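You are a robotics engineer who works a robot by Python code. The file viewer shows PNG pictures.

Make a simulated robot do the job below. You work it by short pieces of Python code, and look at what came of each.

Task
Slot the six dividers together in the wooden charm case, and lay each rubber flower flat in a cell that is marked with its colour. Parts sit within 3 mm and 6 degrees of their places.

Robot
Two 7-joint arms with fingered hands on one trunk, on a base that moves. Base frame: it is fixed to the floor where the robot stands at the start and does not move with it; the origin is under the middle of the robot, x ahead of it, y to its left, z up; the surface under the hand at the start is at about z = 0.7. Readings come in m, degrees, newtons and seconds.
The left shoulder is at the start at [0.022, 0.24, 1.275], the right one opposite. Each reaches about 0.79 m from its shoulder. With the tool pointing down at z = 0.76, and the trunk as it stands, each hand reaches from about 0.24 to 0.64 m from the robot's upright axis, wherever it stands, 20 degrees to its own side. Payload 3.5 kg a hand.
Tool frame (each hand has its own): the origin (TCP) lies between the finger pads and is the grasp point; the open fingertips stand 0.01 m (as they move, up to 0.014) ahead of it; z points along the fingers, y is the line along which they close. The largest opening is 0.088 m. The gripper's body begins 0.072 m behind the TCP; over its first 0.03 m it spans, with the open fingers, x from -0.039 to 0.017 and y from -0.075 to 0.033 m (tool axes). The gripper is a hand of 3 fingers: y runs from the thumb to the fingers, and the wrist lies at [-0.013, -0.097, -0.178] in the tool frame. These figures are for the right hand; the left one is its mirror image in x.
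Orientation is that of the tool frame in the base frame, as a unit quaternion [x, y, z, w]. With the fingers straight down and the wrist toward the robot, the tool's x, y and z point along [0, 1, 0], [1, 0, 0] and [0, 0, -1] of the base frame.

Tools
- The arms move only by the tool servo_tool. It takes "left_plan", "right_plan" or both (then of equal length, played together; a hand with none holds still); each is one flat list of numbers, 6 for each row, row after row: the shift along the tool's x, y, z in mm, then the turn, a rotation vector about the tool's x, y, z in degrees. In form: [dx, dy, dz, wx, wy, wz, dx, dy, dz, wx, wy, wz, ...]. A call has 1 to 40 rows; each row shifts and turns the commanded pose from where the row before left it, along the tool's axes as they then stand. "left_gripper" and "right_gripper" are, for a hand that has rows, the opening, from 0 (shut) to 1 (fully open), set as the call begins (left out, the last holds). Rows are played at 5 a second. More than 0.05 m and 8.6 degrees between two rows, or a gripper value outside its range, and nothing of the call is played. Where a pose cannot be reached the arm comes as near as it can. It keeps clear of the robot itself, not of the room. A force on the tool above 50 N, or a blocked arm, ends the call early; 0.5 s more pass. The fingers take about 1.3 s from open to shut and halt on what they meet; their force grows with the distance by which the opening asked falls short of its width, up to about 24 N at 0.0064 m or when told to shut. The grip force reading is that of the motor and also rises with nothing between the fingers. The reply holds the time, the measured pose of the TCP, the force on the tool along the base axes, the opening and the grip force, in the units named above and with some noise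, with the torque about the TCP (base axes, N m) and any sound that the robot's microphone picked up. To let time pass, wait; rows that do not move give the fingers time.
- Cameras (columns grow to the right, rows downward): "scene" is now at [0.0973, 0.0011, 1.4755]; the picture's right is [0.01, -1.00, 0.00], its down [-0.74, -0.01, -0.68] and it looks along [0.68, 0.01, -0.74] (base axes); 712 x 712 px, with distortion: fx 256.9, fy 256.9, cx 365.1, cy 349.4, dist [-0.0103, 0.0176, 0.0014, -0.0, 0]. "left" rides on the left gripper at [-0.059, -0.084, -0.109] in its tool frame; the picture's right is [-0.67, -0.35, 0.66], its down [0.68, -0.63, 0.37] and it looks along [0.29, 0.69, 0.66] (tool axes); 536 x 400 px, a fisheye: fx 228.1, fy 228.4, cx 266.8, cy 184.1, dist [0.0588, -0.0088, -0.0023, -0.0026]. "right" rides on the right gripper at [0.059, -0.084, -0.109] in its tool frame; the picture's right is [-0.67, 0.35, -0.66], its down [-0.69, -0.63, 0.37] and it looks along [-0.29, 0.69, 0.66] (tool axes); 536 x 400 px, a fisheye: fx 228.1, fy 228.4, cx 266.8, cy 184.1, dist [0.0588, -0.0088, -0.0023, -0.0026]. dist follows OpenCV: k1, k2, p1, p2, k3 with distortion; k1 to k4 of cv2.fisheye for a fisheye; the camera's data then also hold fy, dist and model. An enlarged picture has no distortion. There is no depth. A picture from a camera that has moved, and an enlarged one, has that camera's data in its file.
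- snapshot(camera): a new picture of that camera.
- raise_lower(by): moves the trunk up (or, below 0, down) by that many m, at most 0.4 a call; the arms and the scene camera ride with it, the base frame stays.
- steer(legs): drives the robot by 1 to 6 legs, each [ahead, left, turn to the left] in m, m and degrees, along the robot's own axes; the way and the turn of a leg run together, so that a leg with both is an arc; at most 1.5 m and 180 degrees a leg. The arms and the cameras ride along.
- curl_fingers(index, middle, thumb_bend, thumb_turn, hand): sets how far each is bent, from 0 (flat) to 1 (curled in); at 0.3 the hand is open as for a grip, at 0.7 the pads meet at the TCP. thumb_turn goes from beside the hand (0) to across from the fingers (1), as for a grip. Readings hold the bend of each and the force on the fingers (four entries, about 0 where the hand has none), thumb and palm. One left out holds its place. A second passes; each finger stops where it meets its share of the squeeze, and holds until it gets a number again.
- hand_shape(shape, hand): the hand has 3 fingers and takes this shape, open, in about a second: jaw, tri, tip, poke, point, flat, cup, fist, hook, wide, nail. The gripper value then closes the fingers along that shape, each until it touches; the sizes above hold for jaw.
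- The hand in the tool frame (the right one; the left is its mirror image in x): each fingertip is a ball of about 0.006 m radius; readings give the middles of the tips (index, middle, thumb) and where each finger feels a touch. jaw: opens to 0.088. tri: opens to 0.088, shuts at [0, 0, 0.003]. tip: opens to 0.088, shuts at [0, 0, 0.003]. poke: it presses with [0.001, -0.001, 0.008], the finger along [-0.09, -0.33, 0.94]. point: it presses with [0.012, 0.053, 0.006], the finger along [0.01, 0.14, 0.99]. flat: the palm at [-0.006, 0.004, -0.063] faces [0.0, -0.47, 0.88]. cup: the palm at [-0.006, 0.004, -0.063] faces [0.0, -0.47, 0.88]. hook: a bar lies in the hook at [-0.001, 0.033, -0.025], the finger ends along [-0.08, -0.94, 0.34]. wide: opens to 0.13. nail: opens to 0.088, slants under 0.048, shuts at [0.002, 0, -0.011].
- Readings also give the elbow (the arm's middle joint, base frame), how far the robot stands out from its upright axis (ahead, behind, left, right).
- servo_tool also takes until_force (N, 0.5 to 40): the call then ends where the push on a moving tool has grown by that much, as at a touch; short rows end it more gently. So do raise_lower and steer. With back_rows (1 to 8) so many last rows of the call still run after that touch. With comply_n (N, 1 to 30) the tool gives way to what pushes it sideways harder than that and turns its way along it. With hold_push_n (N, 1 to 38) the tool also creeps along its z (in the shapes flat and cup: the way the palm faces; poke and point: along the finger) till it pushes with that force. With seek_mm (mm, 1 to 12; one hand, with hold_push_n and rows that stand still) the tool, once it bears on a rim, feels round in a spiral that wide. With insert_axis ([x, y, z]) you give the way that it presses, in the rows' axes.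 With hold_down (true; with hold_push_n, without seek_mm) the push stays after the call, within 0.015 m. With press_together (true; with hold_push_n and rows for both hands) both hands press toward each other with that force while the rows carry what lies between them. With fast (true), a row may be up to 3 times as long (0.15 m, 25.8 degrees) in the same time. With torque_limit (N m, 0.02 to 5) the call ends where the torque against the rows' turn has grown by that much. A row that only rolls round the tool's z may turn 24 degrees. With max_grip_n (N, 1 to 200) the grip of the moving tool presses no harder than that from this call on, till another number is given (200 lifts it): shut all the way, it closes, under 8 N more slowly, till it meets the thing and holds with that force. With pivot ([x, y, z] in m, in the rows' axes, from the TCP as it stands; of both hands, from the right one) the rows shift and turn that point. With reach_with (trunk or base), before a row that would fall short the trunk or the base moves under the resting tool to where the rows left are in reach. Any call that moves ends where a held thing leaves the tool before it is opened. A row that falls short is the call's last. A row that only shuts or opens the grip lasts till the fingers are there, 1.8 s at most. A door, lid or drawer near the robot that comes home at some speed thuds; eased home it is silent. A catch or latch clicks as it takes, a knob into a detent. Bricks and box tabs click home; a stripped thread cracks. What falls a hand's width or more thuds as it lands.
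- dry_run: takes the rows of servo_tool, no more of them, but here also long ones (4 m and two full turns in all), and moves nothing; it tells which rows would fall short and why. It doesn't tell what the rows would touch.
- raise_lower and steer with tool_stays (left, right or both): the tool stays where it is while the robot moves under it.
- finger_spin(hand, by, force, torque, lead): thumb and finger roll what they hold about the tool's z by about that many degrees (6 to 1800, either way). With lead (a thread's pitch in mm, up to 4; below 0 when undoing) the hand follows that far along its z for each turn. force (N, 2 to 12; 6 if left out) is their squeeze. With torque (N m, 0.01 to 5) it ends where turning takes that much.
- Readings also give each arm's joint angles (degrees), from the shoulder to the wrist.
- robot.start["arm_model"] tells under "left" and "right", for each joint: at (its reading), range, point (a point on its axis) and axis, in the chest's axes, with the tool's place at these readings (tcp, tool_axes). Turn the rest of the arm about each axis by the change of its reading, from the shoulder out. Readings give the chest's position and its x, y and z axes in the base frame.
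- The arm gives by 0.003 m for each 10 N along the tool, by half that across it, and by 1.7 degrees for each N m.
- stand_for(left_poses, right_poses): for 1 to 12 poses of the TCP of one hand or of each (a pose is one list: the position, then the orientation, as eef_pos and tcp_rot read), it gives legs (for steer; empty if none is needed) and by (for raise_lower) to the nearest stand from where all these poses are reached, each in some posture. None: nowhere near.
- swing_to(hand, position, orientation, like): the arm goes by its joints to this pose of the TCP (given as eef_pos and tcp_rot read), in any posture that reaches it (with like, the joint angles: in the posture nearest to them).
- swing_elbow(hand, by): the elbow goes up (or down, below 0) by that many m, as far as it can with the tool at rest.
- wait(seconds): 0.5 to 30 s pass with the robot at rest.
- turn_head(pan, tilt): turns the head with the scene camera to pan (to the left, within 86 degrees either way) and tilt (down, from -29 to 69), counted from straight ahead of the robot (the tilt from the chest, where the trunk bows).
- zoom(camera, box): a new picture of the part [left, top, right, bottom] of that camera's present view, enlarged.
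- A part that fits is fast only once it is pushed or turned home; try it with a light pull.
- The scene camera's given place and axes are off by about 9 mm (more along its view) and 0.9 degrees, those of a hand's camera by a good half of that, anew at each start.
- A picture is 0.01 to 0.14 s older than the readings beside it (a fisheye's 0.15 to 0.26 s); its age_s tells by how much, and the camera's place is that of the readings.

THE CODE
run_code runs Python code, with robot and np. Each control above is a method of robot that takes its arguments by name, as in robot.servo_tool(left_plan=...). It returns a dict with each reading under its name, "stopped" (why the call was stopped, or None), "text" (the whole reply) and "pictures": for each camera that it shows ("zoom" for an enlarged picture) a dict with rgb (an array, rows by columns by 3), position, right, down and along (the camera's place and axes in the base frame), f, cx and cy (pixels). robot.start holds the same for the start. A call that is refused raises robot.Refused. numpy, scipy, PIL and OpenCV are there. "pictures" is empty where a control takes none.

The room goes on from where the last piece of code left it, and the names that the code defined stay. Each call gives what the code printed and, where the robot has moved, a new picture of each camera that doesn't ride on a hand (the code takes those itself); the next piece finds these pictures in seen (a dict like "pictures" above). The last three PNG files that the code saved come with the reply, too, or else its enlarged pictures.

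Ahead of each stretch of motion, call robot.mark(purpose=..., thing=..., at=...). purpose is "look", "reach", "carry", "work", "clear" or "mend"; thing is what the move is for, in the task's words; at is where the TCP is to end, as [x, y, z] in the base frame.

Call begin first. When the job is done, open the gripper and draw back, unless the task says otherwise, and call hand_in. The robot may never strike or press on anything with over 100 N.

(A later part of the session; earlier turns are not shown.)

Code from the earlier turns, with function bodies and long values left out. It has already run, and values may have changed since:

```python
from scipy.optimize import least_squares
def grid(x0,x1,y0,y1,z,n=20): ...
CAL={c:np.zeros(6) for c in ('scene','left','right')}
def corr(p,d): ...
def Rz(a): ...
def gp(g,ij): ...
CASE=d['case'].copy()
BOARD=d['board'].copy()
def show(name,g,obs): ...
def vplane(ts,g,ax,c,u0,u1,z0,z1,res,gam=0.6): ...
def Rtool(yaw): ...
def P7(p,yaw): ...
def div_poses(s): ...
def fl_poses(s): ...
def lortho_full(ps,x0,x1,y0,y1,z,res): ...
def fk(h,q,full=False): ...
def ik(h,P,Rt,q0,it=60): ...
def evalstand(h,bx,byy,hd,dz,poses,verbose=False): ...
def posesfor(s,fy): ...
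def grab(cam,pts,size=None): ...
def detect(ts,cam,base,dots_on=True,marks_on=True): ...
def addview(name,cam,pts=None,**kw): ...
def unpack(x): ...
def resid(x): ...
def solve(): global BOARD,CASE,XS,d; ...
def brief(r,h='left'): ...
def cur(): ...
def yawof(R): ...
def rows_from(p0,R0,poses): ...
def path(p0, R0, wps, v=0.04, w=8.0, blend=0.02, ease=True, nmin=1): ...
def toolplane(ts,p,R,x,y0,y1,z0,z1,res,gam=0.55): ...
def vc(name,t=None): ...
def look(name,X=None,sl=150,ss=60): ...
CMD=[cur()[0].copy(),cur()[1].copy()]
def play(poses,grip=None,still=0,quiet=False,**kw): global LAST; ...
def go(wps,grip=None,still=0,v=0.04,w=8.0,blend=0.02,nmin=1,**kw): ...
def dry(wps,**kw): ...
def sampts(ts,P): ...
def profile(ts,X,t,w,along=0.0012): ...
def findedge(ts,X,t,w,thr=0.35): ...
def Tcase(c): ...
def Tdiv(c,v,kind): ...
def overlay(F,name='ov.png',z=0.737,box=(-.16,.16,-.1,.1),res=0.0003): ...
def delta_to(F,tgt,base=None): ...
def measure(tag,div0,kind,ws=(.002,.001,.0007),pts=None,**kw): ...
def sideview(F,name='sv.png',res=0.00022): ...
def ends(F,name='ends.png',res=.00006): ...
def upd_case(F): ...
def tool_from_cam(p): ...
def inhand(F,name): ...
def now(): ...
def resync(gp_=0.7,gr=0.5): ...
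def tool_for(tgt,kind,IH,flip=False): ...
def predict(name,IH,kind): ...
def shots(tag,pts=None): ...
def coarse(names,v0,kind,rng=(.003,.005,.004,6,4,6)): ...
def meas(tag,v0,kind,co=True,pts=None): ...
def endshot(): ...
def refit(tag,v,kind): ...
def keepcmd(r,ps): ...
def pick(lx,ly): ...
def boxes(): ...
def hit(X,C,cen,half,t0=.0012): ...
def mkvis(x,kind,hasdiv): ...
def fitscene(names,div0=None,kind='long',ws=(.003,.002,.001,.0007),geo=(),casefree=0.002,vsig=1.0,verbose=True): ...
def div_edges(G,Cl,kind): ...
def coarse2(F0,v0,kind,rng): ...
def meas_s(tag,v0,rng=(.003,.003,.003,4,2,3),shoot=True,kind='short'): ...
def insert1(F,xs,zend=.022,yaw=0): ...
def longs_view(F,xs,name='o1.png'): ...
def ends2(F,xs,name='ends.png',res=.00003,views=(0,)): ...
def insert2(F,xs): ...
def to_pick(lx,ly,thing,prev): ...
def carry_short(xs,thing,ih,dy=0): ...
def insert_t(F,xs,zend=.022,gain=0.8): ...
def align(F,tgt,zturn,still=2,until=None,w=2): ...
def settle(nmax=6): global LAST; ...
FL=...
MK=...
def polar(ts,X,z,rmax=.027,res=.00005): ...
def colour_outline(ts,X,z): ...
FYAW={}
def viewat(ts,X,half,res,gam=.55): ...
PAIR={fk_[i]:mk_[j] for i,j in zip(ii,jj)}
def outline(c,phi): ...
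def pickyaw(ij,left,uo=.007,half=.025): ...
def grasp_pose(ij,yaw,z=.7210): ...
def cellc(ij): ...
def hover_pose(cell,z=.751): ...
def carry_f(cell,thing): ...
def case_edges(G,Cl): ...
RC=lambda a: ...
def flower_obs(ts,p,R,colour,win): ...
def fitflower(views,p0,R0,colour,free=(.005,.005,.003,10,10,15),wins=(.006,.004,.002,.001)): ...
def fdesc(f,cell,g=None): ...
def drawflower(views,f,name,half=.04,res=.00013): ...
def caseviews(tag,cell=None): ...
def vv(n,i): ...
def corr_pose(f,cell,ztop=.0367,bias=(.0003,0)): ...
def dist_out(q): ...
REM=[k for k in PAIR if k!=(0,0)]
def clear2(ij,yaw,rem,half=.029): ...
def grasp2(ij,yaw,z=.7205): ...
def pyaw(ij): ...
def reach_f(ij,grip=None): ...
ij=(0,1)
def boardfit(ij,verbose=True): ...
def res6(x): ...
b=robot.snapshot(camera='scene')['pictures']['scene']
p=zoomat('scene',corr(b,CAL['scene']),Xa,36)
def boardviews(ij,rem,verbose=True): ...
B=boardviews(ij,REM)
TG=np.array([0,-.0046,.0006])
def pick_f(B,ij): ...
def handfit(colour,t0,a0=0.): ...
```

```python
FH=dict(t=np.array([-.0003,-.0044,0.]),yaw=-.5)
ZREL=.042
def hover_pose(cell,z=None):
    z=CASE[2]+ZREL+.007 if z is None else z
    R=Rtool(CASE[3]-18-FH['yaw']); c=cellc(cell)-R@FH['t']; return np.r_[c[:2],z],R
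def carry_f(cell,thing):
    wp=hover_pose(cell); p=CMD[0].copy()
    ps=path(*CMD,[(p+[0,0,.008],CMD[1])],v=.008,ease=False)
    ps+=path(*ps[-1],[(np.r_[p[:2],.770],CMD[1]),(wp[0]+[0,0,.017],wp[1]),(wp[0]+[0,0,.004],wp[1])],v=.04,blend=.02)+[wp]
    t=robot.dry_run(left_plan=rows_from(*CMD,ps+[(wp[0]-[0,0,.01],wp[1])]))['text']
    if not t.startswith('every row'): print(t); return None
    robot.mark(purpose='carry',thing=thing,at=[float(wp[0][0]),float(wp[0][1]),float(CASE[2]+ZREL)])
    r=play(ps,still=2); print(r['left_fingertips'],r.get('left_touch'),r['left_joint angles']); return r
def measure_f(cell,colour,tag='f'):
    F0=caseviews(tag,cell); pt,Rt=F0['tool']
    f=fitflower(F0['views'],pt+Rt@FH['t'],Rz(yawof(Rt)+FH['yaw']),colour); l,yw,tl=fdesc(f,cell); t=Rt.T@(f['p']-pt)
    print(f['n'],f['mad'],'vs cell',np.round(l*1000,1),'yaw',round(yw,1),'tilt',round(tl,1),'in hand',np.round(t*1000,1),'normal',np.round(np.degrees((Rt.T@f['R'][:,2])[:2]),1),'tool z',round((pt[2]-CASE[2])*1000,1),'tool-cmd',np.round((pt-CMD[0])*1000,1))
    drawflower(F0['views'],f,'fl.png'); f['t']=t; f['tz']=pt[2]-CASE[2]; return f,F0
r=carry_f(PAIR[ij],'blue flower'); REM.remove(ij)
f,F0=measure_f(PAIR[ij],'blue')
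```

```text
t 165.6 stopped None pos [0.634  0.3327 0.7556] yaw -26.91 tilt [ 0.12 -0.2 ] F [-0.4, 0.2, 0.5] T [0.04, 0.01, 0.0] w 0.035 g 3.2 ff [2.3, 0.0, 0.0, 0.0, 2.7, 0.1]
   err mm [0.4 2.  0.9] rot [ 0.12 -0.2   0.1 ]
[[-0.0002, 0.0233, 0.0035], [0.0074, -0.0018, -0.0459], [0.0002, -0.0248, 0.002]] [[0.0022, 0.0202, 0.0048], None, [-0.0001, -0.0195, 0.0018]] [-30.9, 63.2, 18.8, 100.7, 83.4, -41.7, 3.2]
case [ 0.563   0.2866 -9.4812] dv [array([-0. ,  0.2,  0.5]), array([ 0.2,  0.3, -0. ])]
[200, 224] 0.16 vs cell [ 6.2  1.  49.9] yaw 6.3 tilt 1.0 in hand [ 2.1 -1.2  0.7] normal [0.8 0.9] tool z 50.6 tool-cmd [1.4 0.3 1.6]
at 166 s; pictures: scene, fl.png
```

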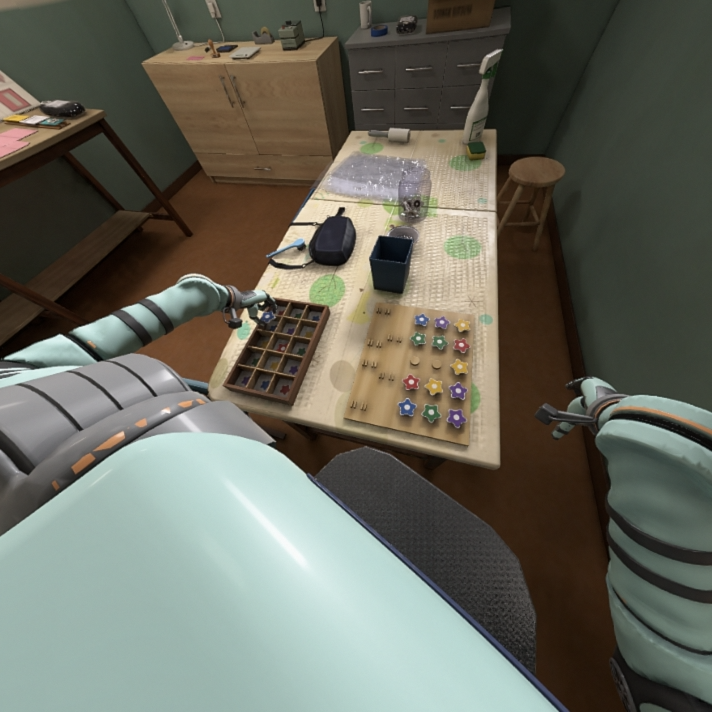

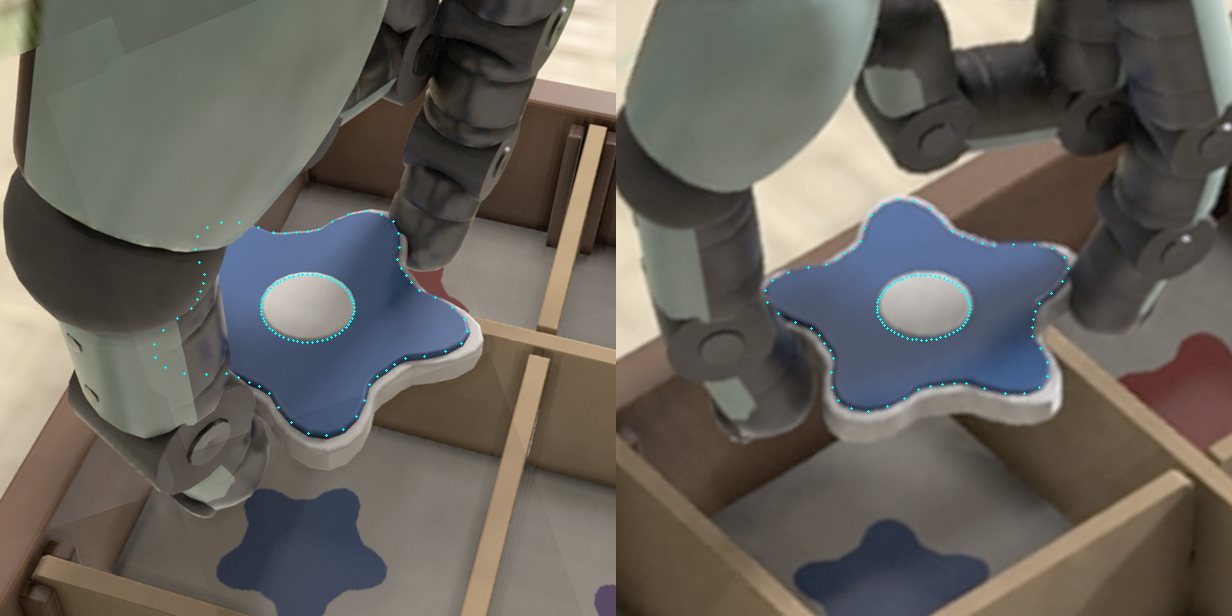

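```python
b=robot.snapshot(camera='left'); print(b['text'][:900]); print([k for k in b])
t,dy=handfit('blue',np.array([.002,-.002,.0006]),a0=6)
```

```text
taken
['stopped', 'text', 'taken', 'pictures']
in hand [ 1.3 -2.7 -1.1] dyaw -0.1 normal [0.4 2. ] [197] 0.08
at 166 s; pictures: fl.png
```

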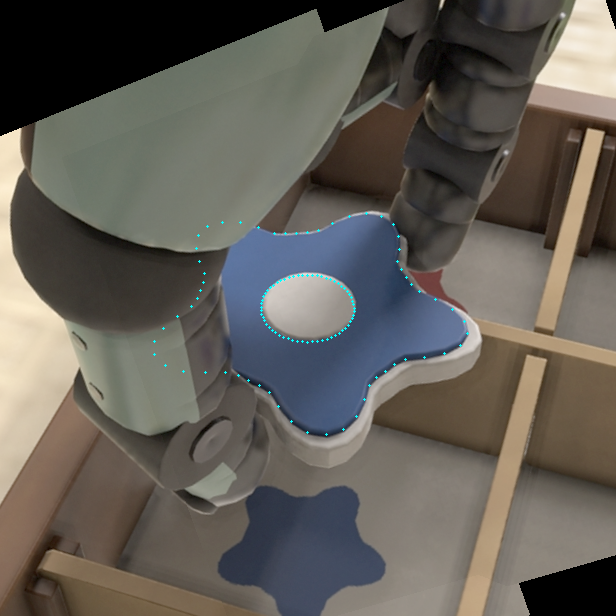

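```python
LAST=robot.wait(seconds=0.5); brief(LAST); print(LAST['left_fingertips'],LAST.get('left_touch'))
t,dy=handfit('blue',np.array([.004,-.002,.0006]),a0=10)
```

```text
t 166.1 stopped None pos [0.6341 0.3327 0.7556] yaw -26.91 tilt [ 0.22 -0.14] F [-0.5, -0.4, -1.2] T [-0.01, 0.01, -0.03] w 0.035 g 3.0 ff [2.4, 0.1, 0.0, 0.0, 2.7, 0.1]
[[-0.0002, 0.0233, 0.0035], [0.0074, -0.0018, -0.0459], [0.0002, -0.0248, 0.002]] [[0.0023, 0.0198, 0.0031], None, [-0.0005, -0.0202, 0.002]]
in hand [ 1.3 -2.5 -1. ] dyaw -4.1 normal [0.4 1.9] [200] 0.09
at 166 s; pictures: scene, fl.png
```

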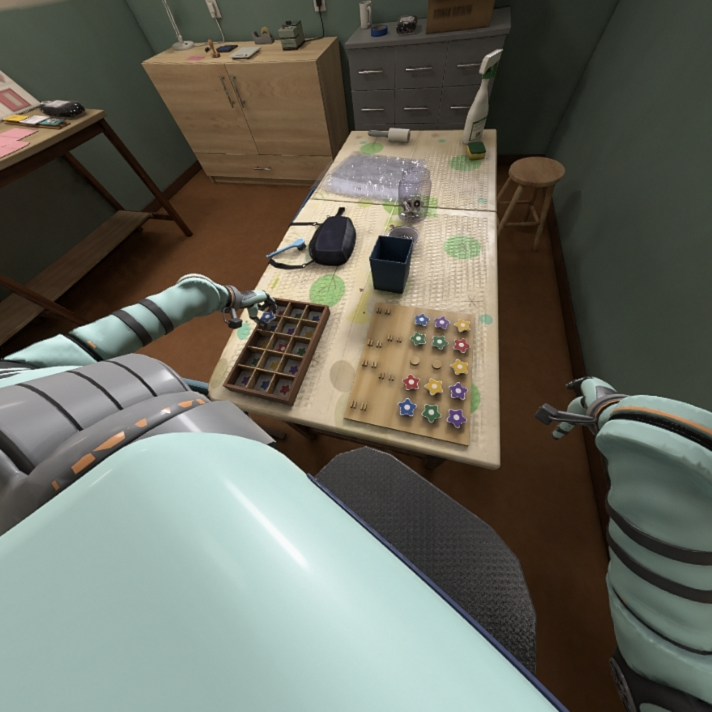

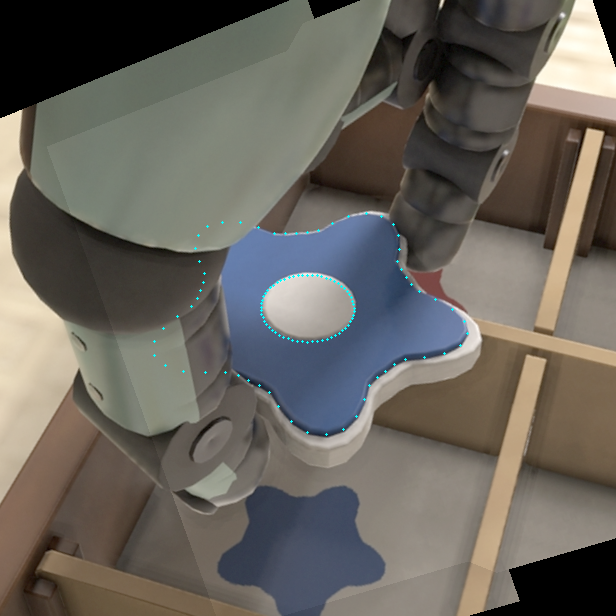

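```python
FH=dict(t=np.array([.002,-.002,.0005]),yaw=6.)
cell=PAIR[ij]
f,F0=measure_f(cell,'blue')
def lower_f(f,cell,bias=(0,0)):
    l,yaw,tilt=fdesc(f,cell); zr=ZREL+(.0009 if (abs(cell[0])==2) else 0)
    d=Rz(CASE[3])@np.array([bias[0]-l[0],bias[1]-l[1],zr-f['tz']])
    R=Rz(-yaw)@CMD[1]; p=CMD[0]+d+(CMD[1]-R)@f['t']; dz=CMD[0][2]-p[2]
    n=max(1,int(np.ceil(max(np.linalg.norm((p-CMD[0])[:2])/.005,abs(yaw)/4))))
    ps=path(*CMD,[(np.r_[p[:2],p[2]+min(.004,dz*.6)],R)],v=1,w=100,nmin=n)+[(p,R)]
    r=play(ps,still=2,until_force=2); keepcmd(r,ps); return r
r=lower_f(f,cell)
f,F0=measure_f(cell,'blue')
```

```text
case [ 0.5629  0.2867 -9.4805] dv [array([-0.1,  0.2,  0.5]), array([ 0.2,  0.3, -0.1])]
[200, 225] 0.15 vs cell [ 6.2  1.  49.9] yaw 6.4 tilt 1.0 in hand [ 2.1 -1.2  0.8] normal [0.8 0.8] tool z 50.7 tool-cmd [1.3 0.4 1.7]
t 167.3 stopped None pos [0.6274 0.3314 0.7468] yaw -33.18 tilt [0. 0.] F [-0.4, 0.4, 0.6] T [-0.04, 0.0, 0.01] w 0.035 g 3.3 ff [2.2, 0.0, 0.0, 0.0, 2.6, 0.0]
   err mm [0.4 0.6 0.8] rot [0.   0.   0.18]
case [ 0.5631  0.2868 -9.4666] dv [array([-0.9, -0.2, -0.6]), array([ 0.2,  0.2, -0.1])]
[198, 227] 0.14 vs cell [-0.6 -0.2 41.7] yaw 0.3 tilt 1.1 in hand [ 2.1 -1.3  0.7] normal [0.6 1. ] tool z 42.3 tool-cmd [0.9 0.3 2. ]
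at 167 s; pictures: scene, fl.png
```

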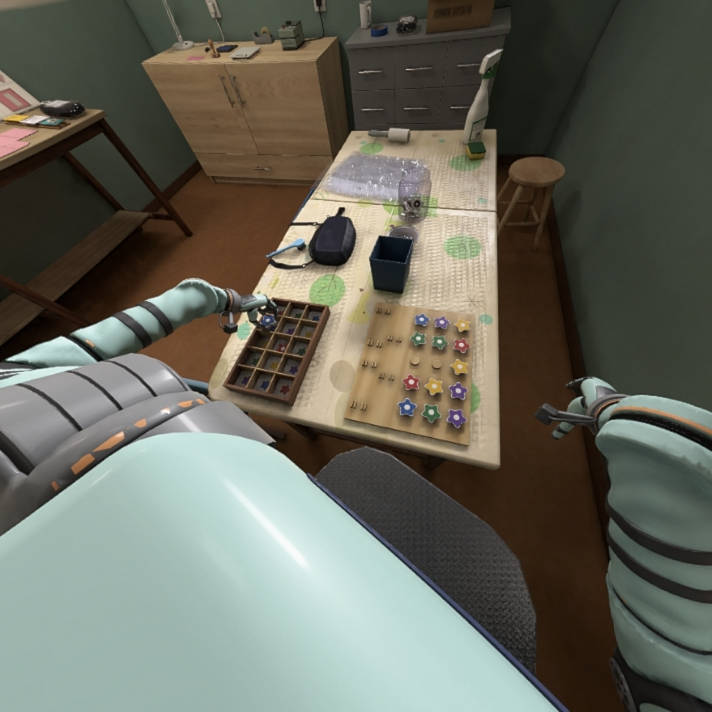

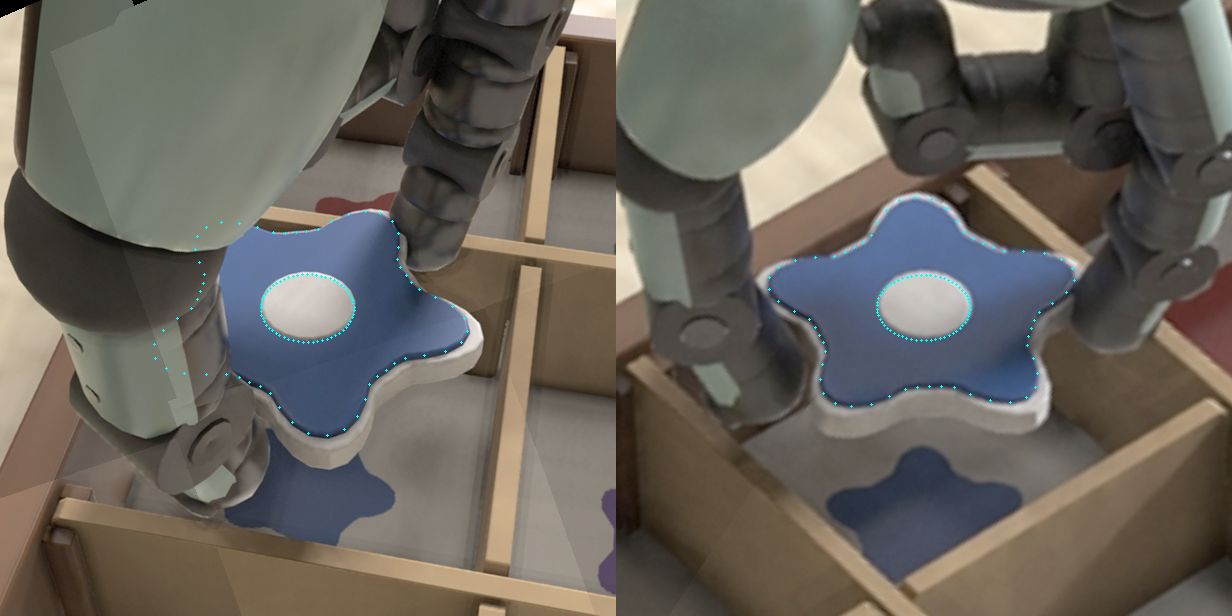

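```python
RES={(0,0):(-4.7,-3.8,-.4)}
def release_f(cell,colour,grip=.52):
    robot.mark(purpose='clear',thing=colour+' flower',at=[float(x) for x in CMD[0]])
    r=play([],grip=grip,still=1)
    F0=caseviews('fb',cell)
    f=fitflower(F0['views'],cellc(cell)+[0,0,.0055],Rz(CASE[3]-90),colour); l,yw,tl=fdesc(f,cell)
    print('LIES',f['n'],f['mad'],'vs cell',np.round(l*1000,1),'yaw',round(yw,1),'tilt',round(tl,1)); RES[cell]=(round(l[0]*1000,1),round(l[1]*1000,1),round(yw,1))
    drawflower(F0['views'],f,'fl.png'); return f,F0
fl,F0=release_f(cell,'blue')
```

```text
t 168.5 stopped None pos [0.6274 0.3315 0.7468] yaw -33.18 tilt [0. 0.] F [-0.5, -0.5, -0.4] T [-0.02, -0.01, -0.02] w 0.0455 g 0.1 ff [0.1, 0.1, 0.0, 0.0, 0.0, 0.0]
   err mm [0.4 0.7 0.8] rot [0.   0.   0.18]
case [ 0.5632  0.2867 -9.4803] dv [array([-0.8, -0.1, -0.5]), array([ 0.2,  0.2, -0.1])]
LIES [186, 169] 0.17 vs cell [-0.8 -0.2  5.5] yaw 2.5 tilt 0.7
at 169 s; pictures: scene, fl.png
```

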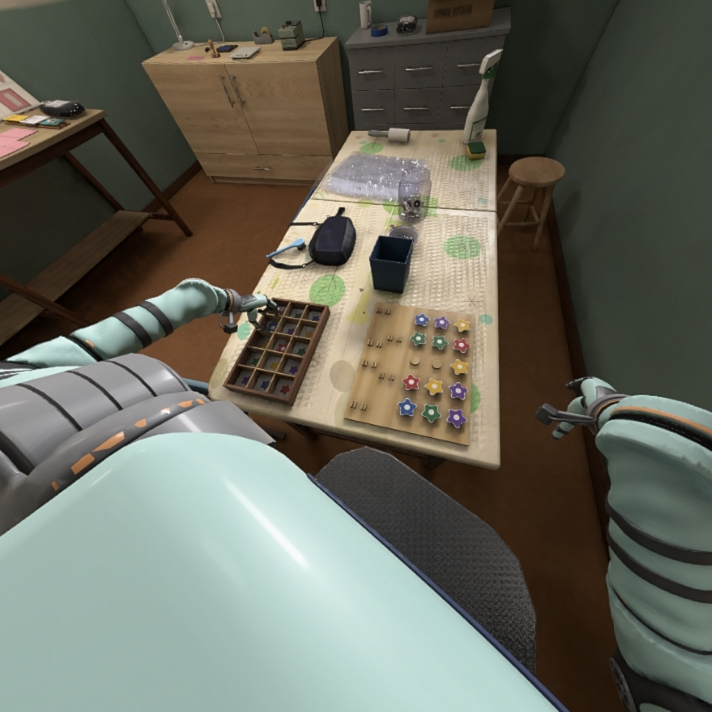

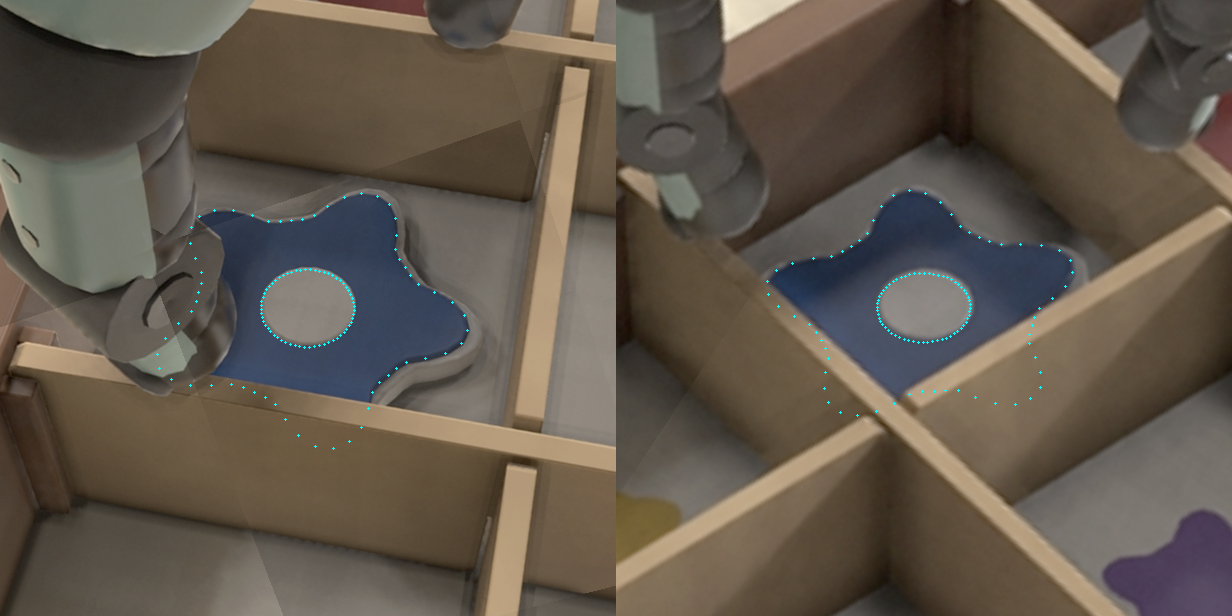

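```python
def clear3(ij,yaw,rem):
    c=gp(BOARD,ij)[:2]; R=Rtool(yaw)[:2,:2]; m=1
    for q in ([-.006,.030],[.008,.030],[-.001,-.026]):
        q=c+R@np.array(q)
        for k in rem:
            if k!=ij: m=min(m,dist_out(Rz(-FYAW[k])[:2,:2]@(q-gp(BOARD,k)[:2]))-.0094)
    return m
for k in REM: print(k,FL[k],PAIR[k],round(pyaw(k)-2.4,1),round(clear3(k,pyaw(k)-2.4,REM)*1000,1))
p=CMD[0]+[0,0,.022]
robot.mark(purpose='clear',thing='blue flower',at=[float(x) for x in p])
r=go([(p,CMD[1])],v=.015)
LAST=robot.hand_shape(shape='jaw',hand='left'); brief(LAST); print(LAST['left_fingertips'])
look('lk')
```

```text
(2, 1) blue (2, -1) -14.9 9.8
(2, 0) purple (1, 0) -17.9 10.8
(2, -1) yellow (1, -1) -60.7 13.3
(1, 1) green (2, 0) -57.9 2.4
(1, 0) green (0, -1) -31.8 5.4
(1, -1) red (2, 1) -28.9 4.6
(0, -1) yellow (0, 1) -63.9 15.1
(-1, 1) red (-2, -1) -66.9 3.0
(-1, 0) yellow (-1, 0) -54.9 4.0
(-1, -1) purple (-1, -1) -8.9 4.5
(-2, 1) blue (-2, 0) -5.9 5.4
(-2, 0) green (-1, 1) -40.6 7.6
(-2, -1) purple (-2, 1) -34.6 7.2
t 169.4 stopped None pos [0.6276 0.3311 0.7687] yaw -33.18 tilt [0.1  0.05] F [-0.6, -0.4, -0.1] T [0.03, -0.04, 0.02] w 0.0457 g 0.1 ff [0.0, 0.0, 0.0, 0.1, 0.0, 0.1]
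   err mm [0.6 0.3 0.7] rot [0.1  0.05 0.18]
t 170.3 stopped None pos [0.6275 0.331  0.7684] yaw -33.18 tilt [0. 0.] F [0.0, -1.1, 0.2] T [-0.03, 0.0, 0.03] w 0.0808 g 0.0 ff [0.0, 0.0, 0.0, 0.0, 0.0, 0.1]
[[-0.0043, 0.0473, 0.0033], [0.008, 0.0462, 0.0028], [0.0001, -0.0502, 0.0017]]
at 171 s; pictures: scene, lk.png
```

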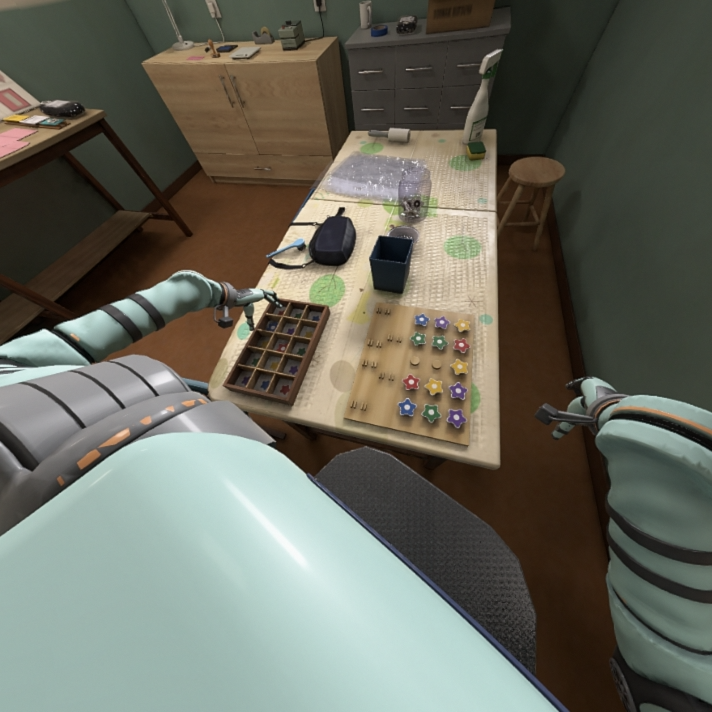

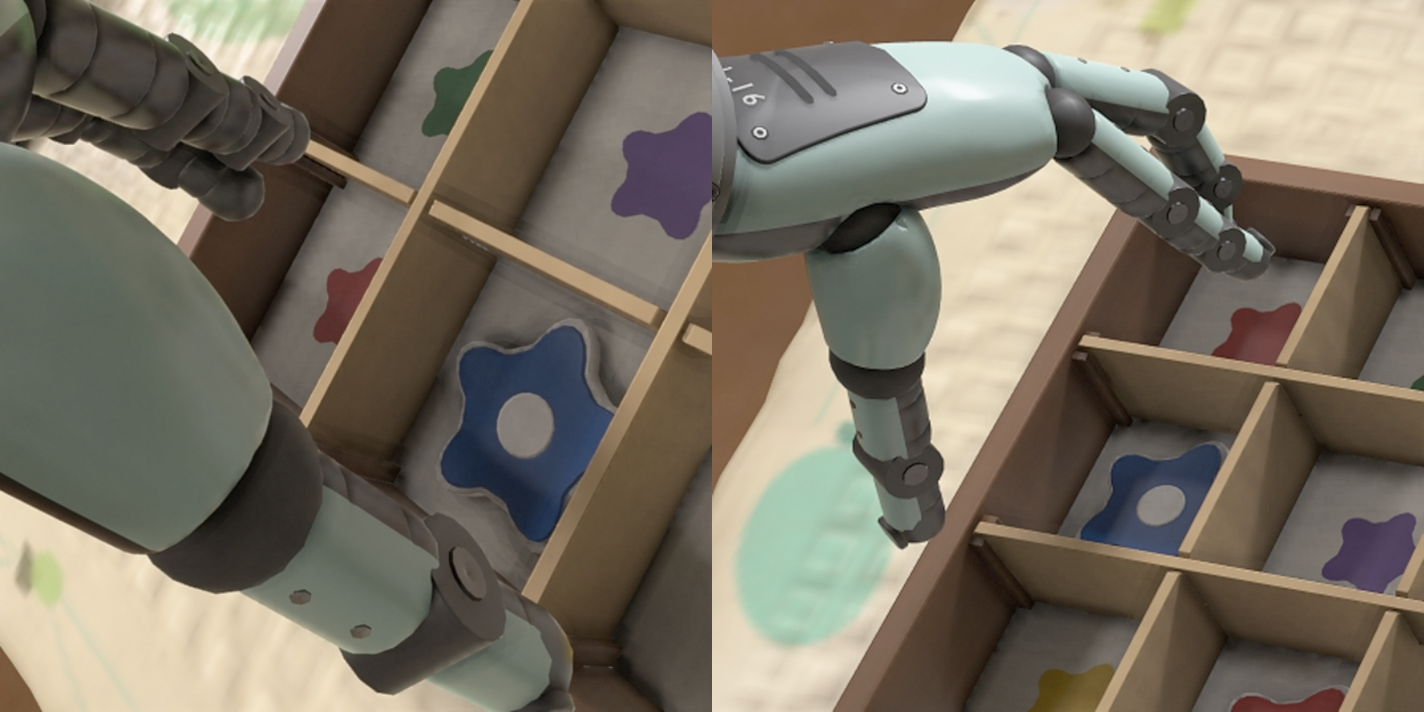

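```python
A0=2.3; TG=np.array([.0009,-.0024,.0006]); GO=.50
def grasp2(ij,yaw,z=.7200):
    R=Rtool(yaw); c=gp(BOARD,ij)-R@TG; return np.r_[c[:2],z],R
def reach_f(ij,grip=None,rise=True):
    yaw=pyaw(ij)-A0; wp=grasp2(ij,yaw); p=CMD[0].copy(); hv=(np.r_[wp[0][:2],.737],wp[1])
    ps=path(*CMD,([(np.r_[p[:2],.772],CMD[1])] if rise else [])+[(np.r_[wp[0][:2],.768],wp[1]),(np.r_[wp[0][:2],.741],wp[1])],v=.04,blend=.02)+[hv]
    t=robot.dry_run(left_plan=rows_from(*CMD,ps+[wp]))['text']
    if not t.startswith('every row'): print(t); return None
    robot.mark(purpose='reach',thing=FL[ij]+' flower',at=[float(x) for x in wp[0]])
    r=play(ps,grip=grip,still=2); print(r['left_fingertips'],r['left_joint angles']); return r
ij=(0,-1); cell=PAIR[ij]
r=reach_f(ij,grip=GO,rise=False)
B=boardviews(ij,REM)
im=drawflower([B['ts']],B['obs'][ij],'fl.png')
```

```text
t 174.8 stopped None pos [ 0.5199 -0.1875  0.7372] yaw -63.87 tilt [ 0.03 -0.11] F [0.5, -0.4, 0.3] T [0.0, -0.01, 0.02] w 0.0439 g 0.1 ff [0.0, 0.1, 0.0, 0.1, 0.0, 0.1]
   err mm [1.3 0.7 0.2] rot [ 0.03 -0.11 -0.09]
[[-0.005, 0.0274, 0.003], [0.0092, 0.0279, 0.0035], [0.0, -0.0281, 0.004]] [31.9, 25.4, -38.4, 103.3, 45.7, -79.5, 40.8]
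d [-1.7 -0.5  1.3] n 10 maxres 0.3
tool-cmd [0.7 0.6 2.3] flower in tool [ 0.2 -2.1 18.4] dyaw 2.2
at 175 s; pictures: scene, fl.png
```

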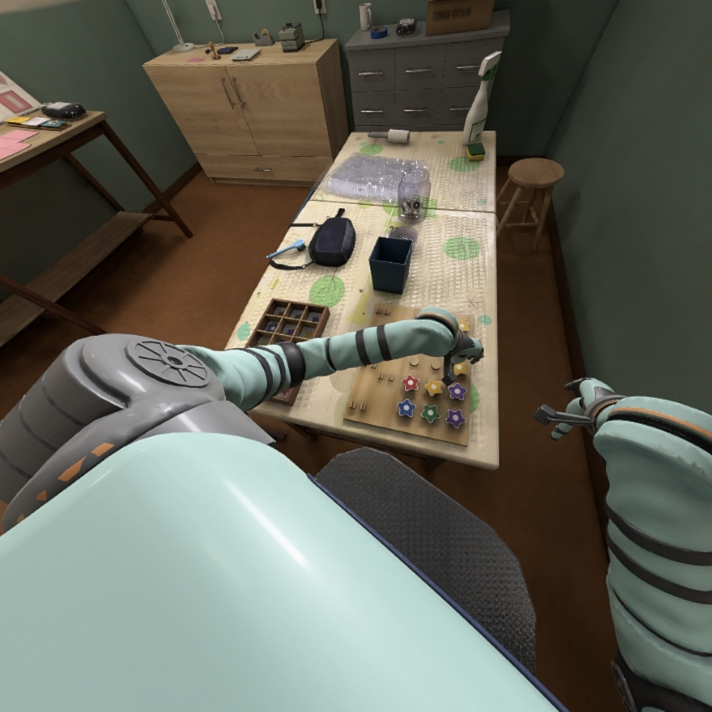

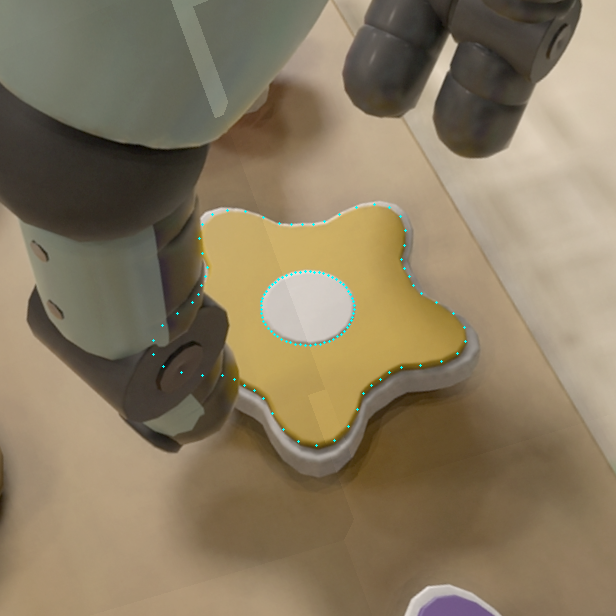

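```python
TG=np.array([.0009,-.0023,.0009])
def pick_f(B,ij):
    R=Rz(B['dyaw']-A0)@CMD[1]; p=CMD[0]+CMD[1]@B['t']-R@TG
    ps=path(*CMD,[(np.r_[p[:2],p[2]+.009],R),(p,R)],v=.008,blend=.002)
    r=play(ps,until_force=3,still=1); keepcmd(r,ps)
    if r['stopped']: return r
    r=play([],grip=0.0,still=2); print(r['left_fingertips'],r.get('left_touch')); return r
r=pick_f(B,ij)
t,dy=handfit('yellow',TG,A0)
```

```text
t 176.0 stopped None pos [ 0.5197 -0.1866  0.7206] yaw -63.87 tilt [ 0.03 -0.11] F [-0.4, 0.1, 0.5] T [0.0, 0.01, 0.0] w 0.0439 g 0.1 ff [0.0, 0.1, 0.0, 0.1, 0.0, 0.0]
   err mm [1.7 2.  1.1] rot [ 0.03 -0.11 -0.01]
t 177.3 stopped None pos [ 0.5196 -0.1865  0.7206] yaw -63.87 tilt [ 0.03 -0.11] F [-0.1, -0.5, 0.1] T [0.04, 0.01, -0.01] w 0.0337 g 3.5 ff [2.0, 1.1, 0.0, 0.1, 3.4, 0.0]
   err mm [1.6 2.1 1.1] rot [ 0.03 -0.11 -0.01]
[[-0.0048, 0.0232, 0.0026], [0.0091, 0.0217, 0.0031], [0.0002, -0.0241, 0.0007]] [[-0.0028, 0.0204, 0.0026], [0.0064, 0.0179, 0.0025], [-0.0001, -0.0199, 0.0033]]
in hand [-0.7 -1.3 -1.3] dyaw -1.1 normal [ 1.1 -0.1] [171] 0.06
at 177 s; pictures: scene, fl.png
```

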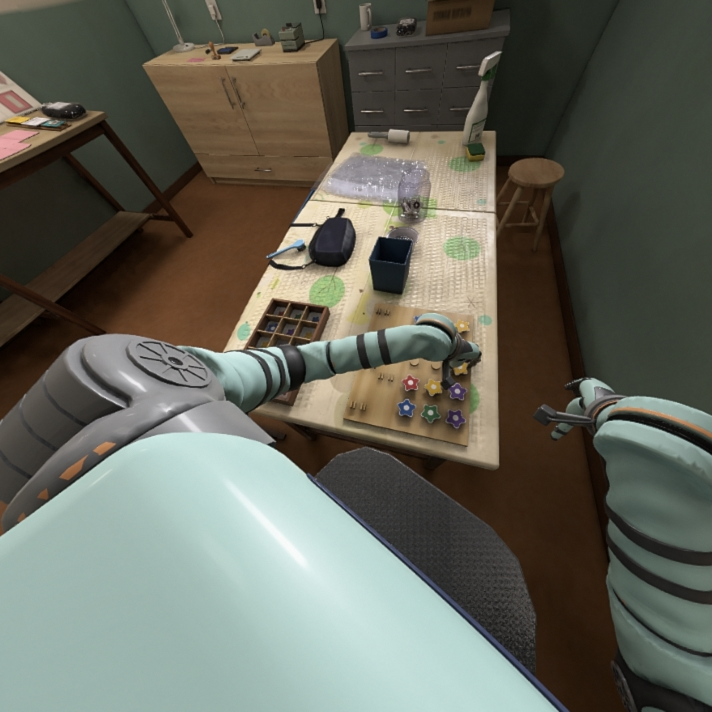

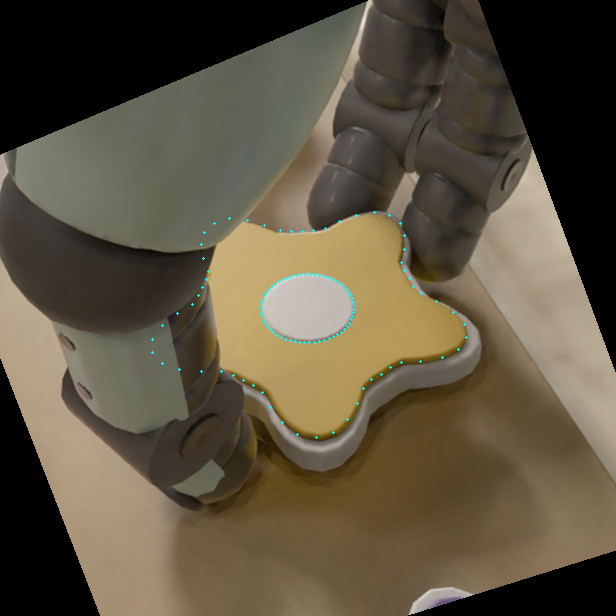

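```python
FH=dict(t=np.array([.0006,-.0005,.0006]),yaw=1.5); OFF=np.array([.001,.0003,.0015])
def hover_pose(cell,z=None):
    z=CASE[2]+ZREL+.007 if z is None else z
    R=Rtool(CASE[3]-18-FH['yaw']); c=cellc(cell)-R@FH['t']; return np.r_[c[:2],z]-OFF,R
r=carry_f(cell,'yellow flower'); REM.remove(ij)
f,F0=measure_f(cell,'yellow')
```

```text
t 182.4 stopped None pos [0.5712 0.3436 0.7548] yaw -28.82 tilt [-0.04 -0.16] F [0.1, -0.4, -0.7] T [-0.02, 0.03, -0.02] w 0.0332 g 5.6 ff [3.4, 2.5, 0.1, 0.0, 4.4, 0.1]
   err mm [-0.5  1.7  1.6] rot [-0.04 -0.16  0.16]
[[-0.0055, 0.0223, 0.0038], [0.0091, 0.0217, 0.0031], [0.0002, -0.0241, 0.0007]] [[-0.0031, 0.019, 0.0034], [0.0056, 0.0186, 0.0036], [-0.0002, -0.0184, 0.0015]] [-46.7, 65.8, 19.7, 108.4, 82.2, -28.0, -0.5]
case [ 0.5624  0.2863 -9.4327] dv [array([-0.8, -0.3, -0. ]), array([-0. ,  0.5, -0.1])]
[199, 226] 0.16 vs cell [-0.   0.3 47.3] yaw 0.3 tilt 3.9 in hand [ 0.6 -0.2  0.7] normal [-3.8 -1. ] tool z 48.0 tool-cmd [0.  0.3 0.5]
at 182 s; pictures: scene, fl.png
```

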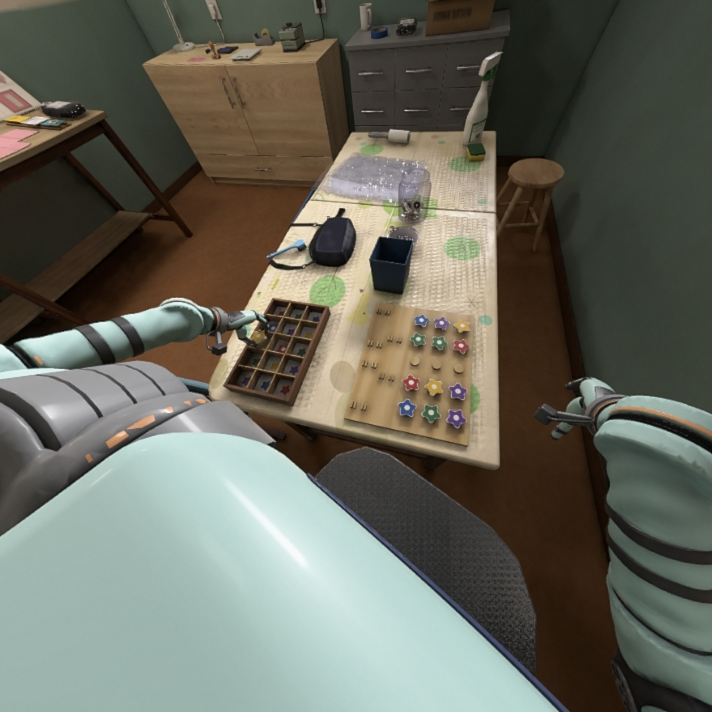

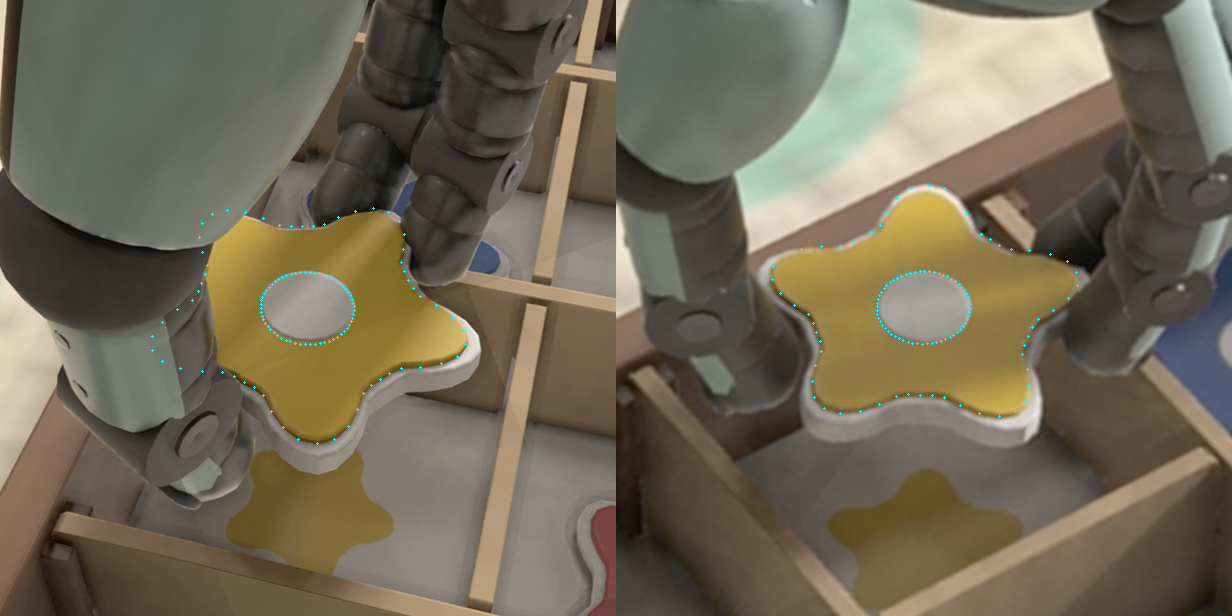

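```python
def finish_f(f,cell,colour):
    r=lower_f(f,cell)
    f,F0=measure_f(cell,colour); l,yw,tl=fdesc(f,cell)
    if r['stopped'] or np.hypot(*l[:2])>.0015 or abs(yw)>2.5 or tl>7: print('NOT RELEASED'); return f
    release_f(cell,colour,GO+.01); return f
f=finish_f(f,cell,'yellow')
```

```text
t 183.5 stopped None pos [0.5723 0.3432 0.7476] yaw -29.33 tilt [0. 0.] F [-0.3, -0.4, -0.2] T [0.01, 0.02, 0.04] w 0.0332 g 5.2 ff [3.5, 2.5, 0.0, 0.0, 4.4, 0.1]
   err mm [0.7 1.5 0.4] rot [ 0.    0.   -0.05]
case [ 0.5635  0.2859 -9.5029] dv [array([0.1, 0.1, 0.1]), array([0. , 0.1, 0.1])]
[198, 228] 0.15 vs cell [ 0.2 -0.8 41.5] yaw 1.7 tilt 3.5 in hand [0.3 0.3 1.3] normal [-3.5 -1. ] tool z 42.7 tool-cmd [ 0.8 -0.5  1.2]
t 184.7 stopped None pos [0.5724 0.3432 0.7476] yaw -29.33 tilt [0. 0.] F [-0.7, 0.3, 0.2] T [0.0, 0.02, -0.01] w 0.0435 g 0.0 ff [0.1, 0.0, 0.0, 0.1, 0.0, 0.0]
   err mm [0.8 1.5 0.4] rot [ 0.    0.   -0.05]
case [ 0.5633  0.2863 -9.4955] dv [array([ 0.1, -0.3,  0.2]), array([-0.3,  0.2,  0.2])]
LIES [201, 189] 0.13 vs cell [ 0.6 -1.9  5.5] yaw 2.1 tilt 1.0
at 185 s; pictures: scene, fl.png
```

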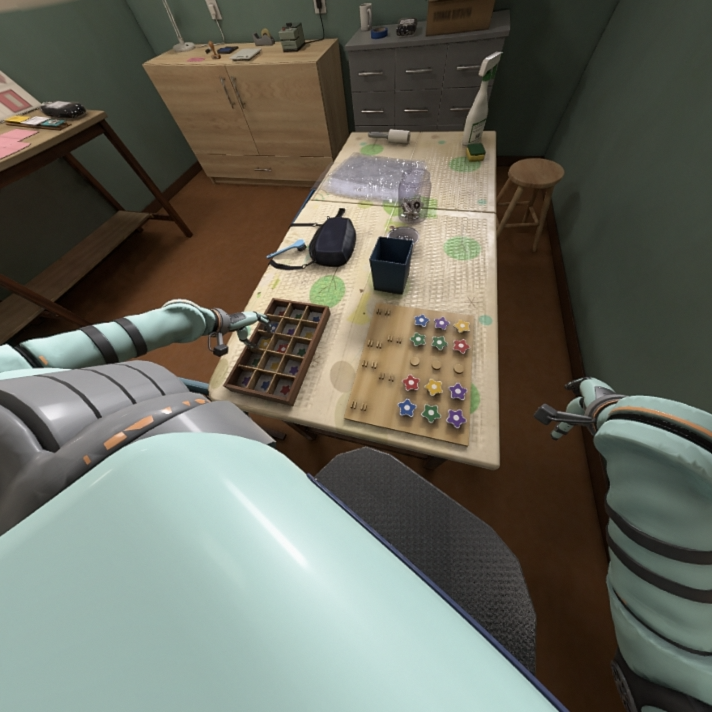

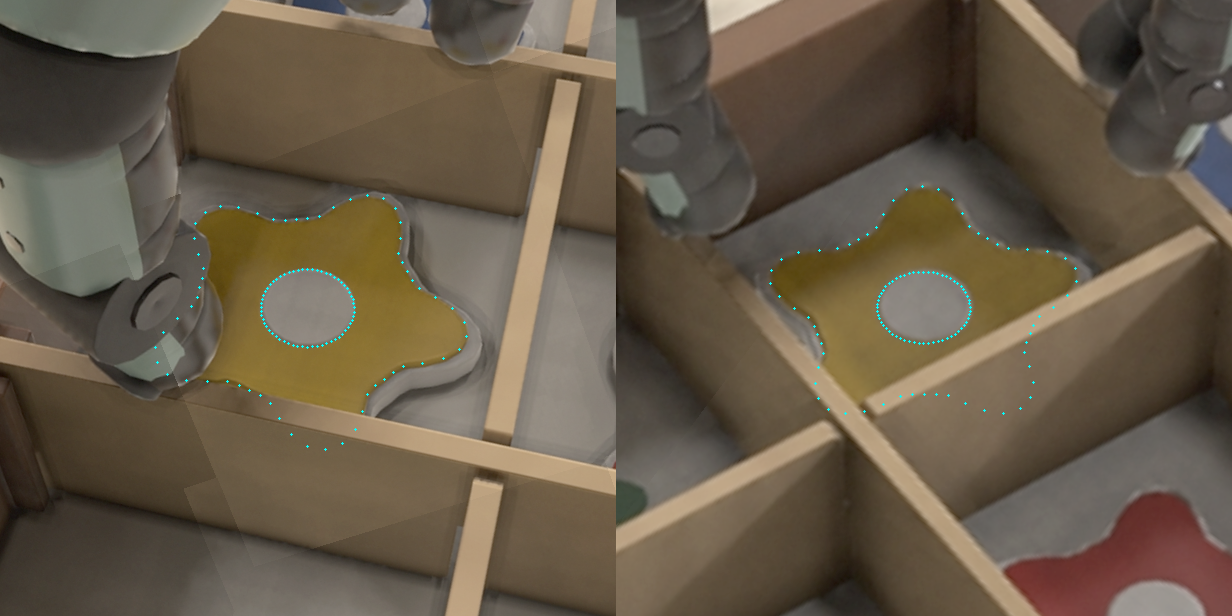

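```python
TG=np.array([.0011,-.0021,-.0001]); FH=dict(t=np.array([.0006,-.0008,0.]),yaw=2.0); OFF=np.array([.0006,0,.001])
def fetch_f(ij):
    cell=PAIR[ij]; col=FL[ij]; assert MK[cell]==col
    print(ij,col,cell,'clear',round(clear3(ij,pyaw(ij)-A0,REM)*1000,1))
    if reach_f(ij) is None: return None
    B=boardviews(ij,REM)
    if 't' not in B or np.hypot(*(B['t']-TG)[:2])>.004 or abs(B['dyaw']-A0)>4: print('CHECK board'); drawflower([B['ts']],B['obs'].get(ij,dict(p=gp(BOARD,ij),R=Rz(FYAW[ij]))),'fl.png'); return None
    r=pick_f(B,ij); ff=r['left_finger forces']
    if r['stopped'] or not(.031<r['left_width']<.037) or ff[4]<1.5: print('CHECK grip'); look('fl'); return None
    if carry_f(cell,col+' flower') is None: look('fl'); return None
    REM.remove(ij)
    return measure_f(cell,col)[0]
ij=(2,-1); cell=PAIR[ij]; f=fetch_f(ij)
```

```text
(2, -1) yellow (1, -1) clear 13.4
t 189.6 stopped None pos [ 0.6465 -0.2063  0.7374] yaw -60.57 tilt [ 0.06 -0.22] F [-0.7, 0.7, -0.4] T [0.01, 0.0, 0.04] w 0.0443 g 0.1 ff [0.0, 0.0, 0.0, 0.1, 0.1, 0.0]
   err mm [1.7 0.6 0.4] rot [ 0.06 -0.22  0.06]
[[-0.0043, 0.0289, 0.0043], [0.0096, 0.0288, 0.0022], [-0.0006, -0.0291, 0.0037]] [46.4, 26.8, -36.3, 76.7, 54.9, -65.7, 26.6]
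d [-1.7 -0.2  1.8] n 6 maxres 0.2
tool-cmd [1.  0.9 1.4] flower in tool [-0.1 -1.8 17.5] dyaw 1.5
t 190.8 stopped None pos [ 0.6452 -0.2056  0.7196] yaw -61.29 tilt [ 0.14 -0.08] F [-0.1, 0.6, 0.1] T [-0.01, 0.01, -0.02] w 0.0443 g 0.1 ff [0.0, 0.1, 0.0, 0.1, 0.0, 0.0]
   err mm [1.3 2.1 0.2] rot [ 0.14 -0.08  0.12]
t 192.3 stopped None pos [ 0.6452 -0.2055  0.7196] yaw -61.29 tilt [ 0.14 -0.08] F [-0.2, 0.3, -0.1] T [-0.03, 0.01, -0.01] w 0.0329 g 3.6 ff [2.9, 1.6, 0.0, 0.0, 3.9, 0.1]
   err mm [1.3 2.2 0.2] rot [ 0.14 -0.08  0.12]
[[-0.005, 0.0223, 0.0026], [0.0102, 0.022, 0.003], [-0.0003, -0.0237, 0.0027]] [[-0.0025, 0.0185, 0.0031], [0.0071, 0.0187, 0.0031], [0.0005, -0.0201, 0.0029]]
t 197.0 stopped None pos [0.6108 0.2209 0.755 ] yaw -29.33 tilt [-0.02  0.26] F [-0.3, 0.6, -0.9] T [0.01, -0.02, -0.04] w 0.0318 g 4.8 ff [3.4, 2.2, 0.0, 0.0, 4.9, 0.1]
   err mm [0.9 1.1 1.3] rot [-0.02  0.26  0.17]
[[-0.0055, 0.0214, 0.004], [0.0102, 0.022, 0.003], [-0.0002, -0.0241, 0.0018]] [[-0.0028, 0.0173, 0.0043], [0.0064, 0.0187, 0.0034], [0.0007, -0.0192, 0.002]] [-23.0, 64.5, 6.5, 115.8, 59.0, -48.0, 35.0]
case [ 0.5628  0.2866 -9.4654] dv [array([-0.6, -0.4,  0.1]), array([-0.2,  0.3, -0.5])]
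[196, 225] 0.19 vs cell [ 1.4  0.9 50.4] yaw -0.1 tilt 3.1 in hand [ 1.3 -0.4 -0.1] normal [-2.8 -1.9] tool z 50.3 tool-cmd [0.9 0.6 2.3]
at 197 s; pictures: scene, fl.png
```

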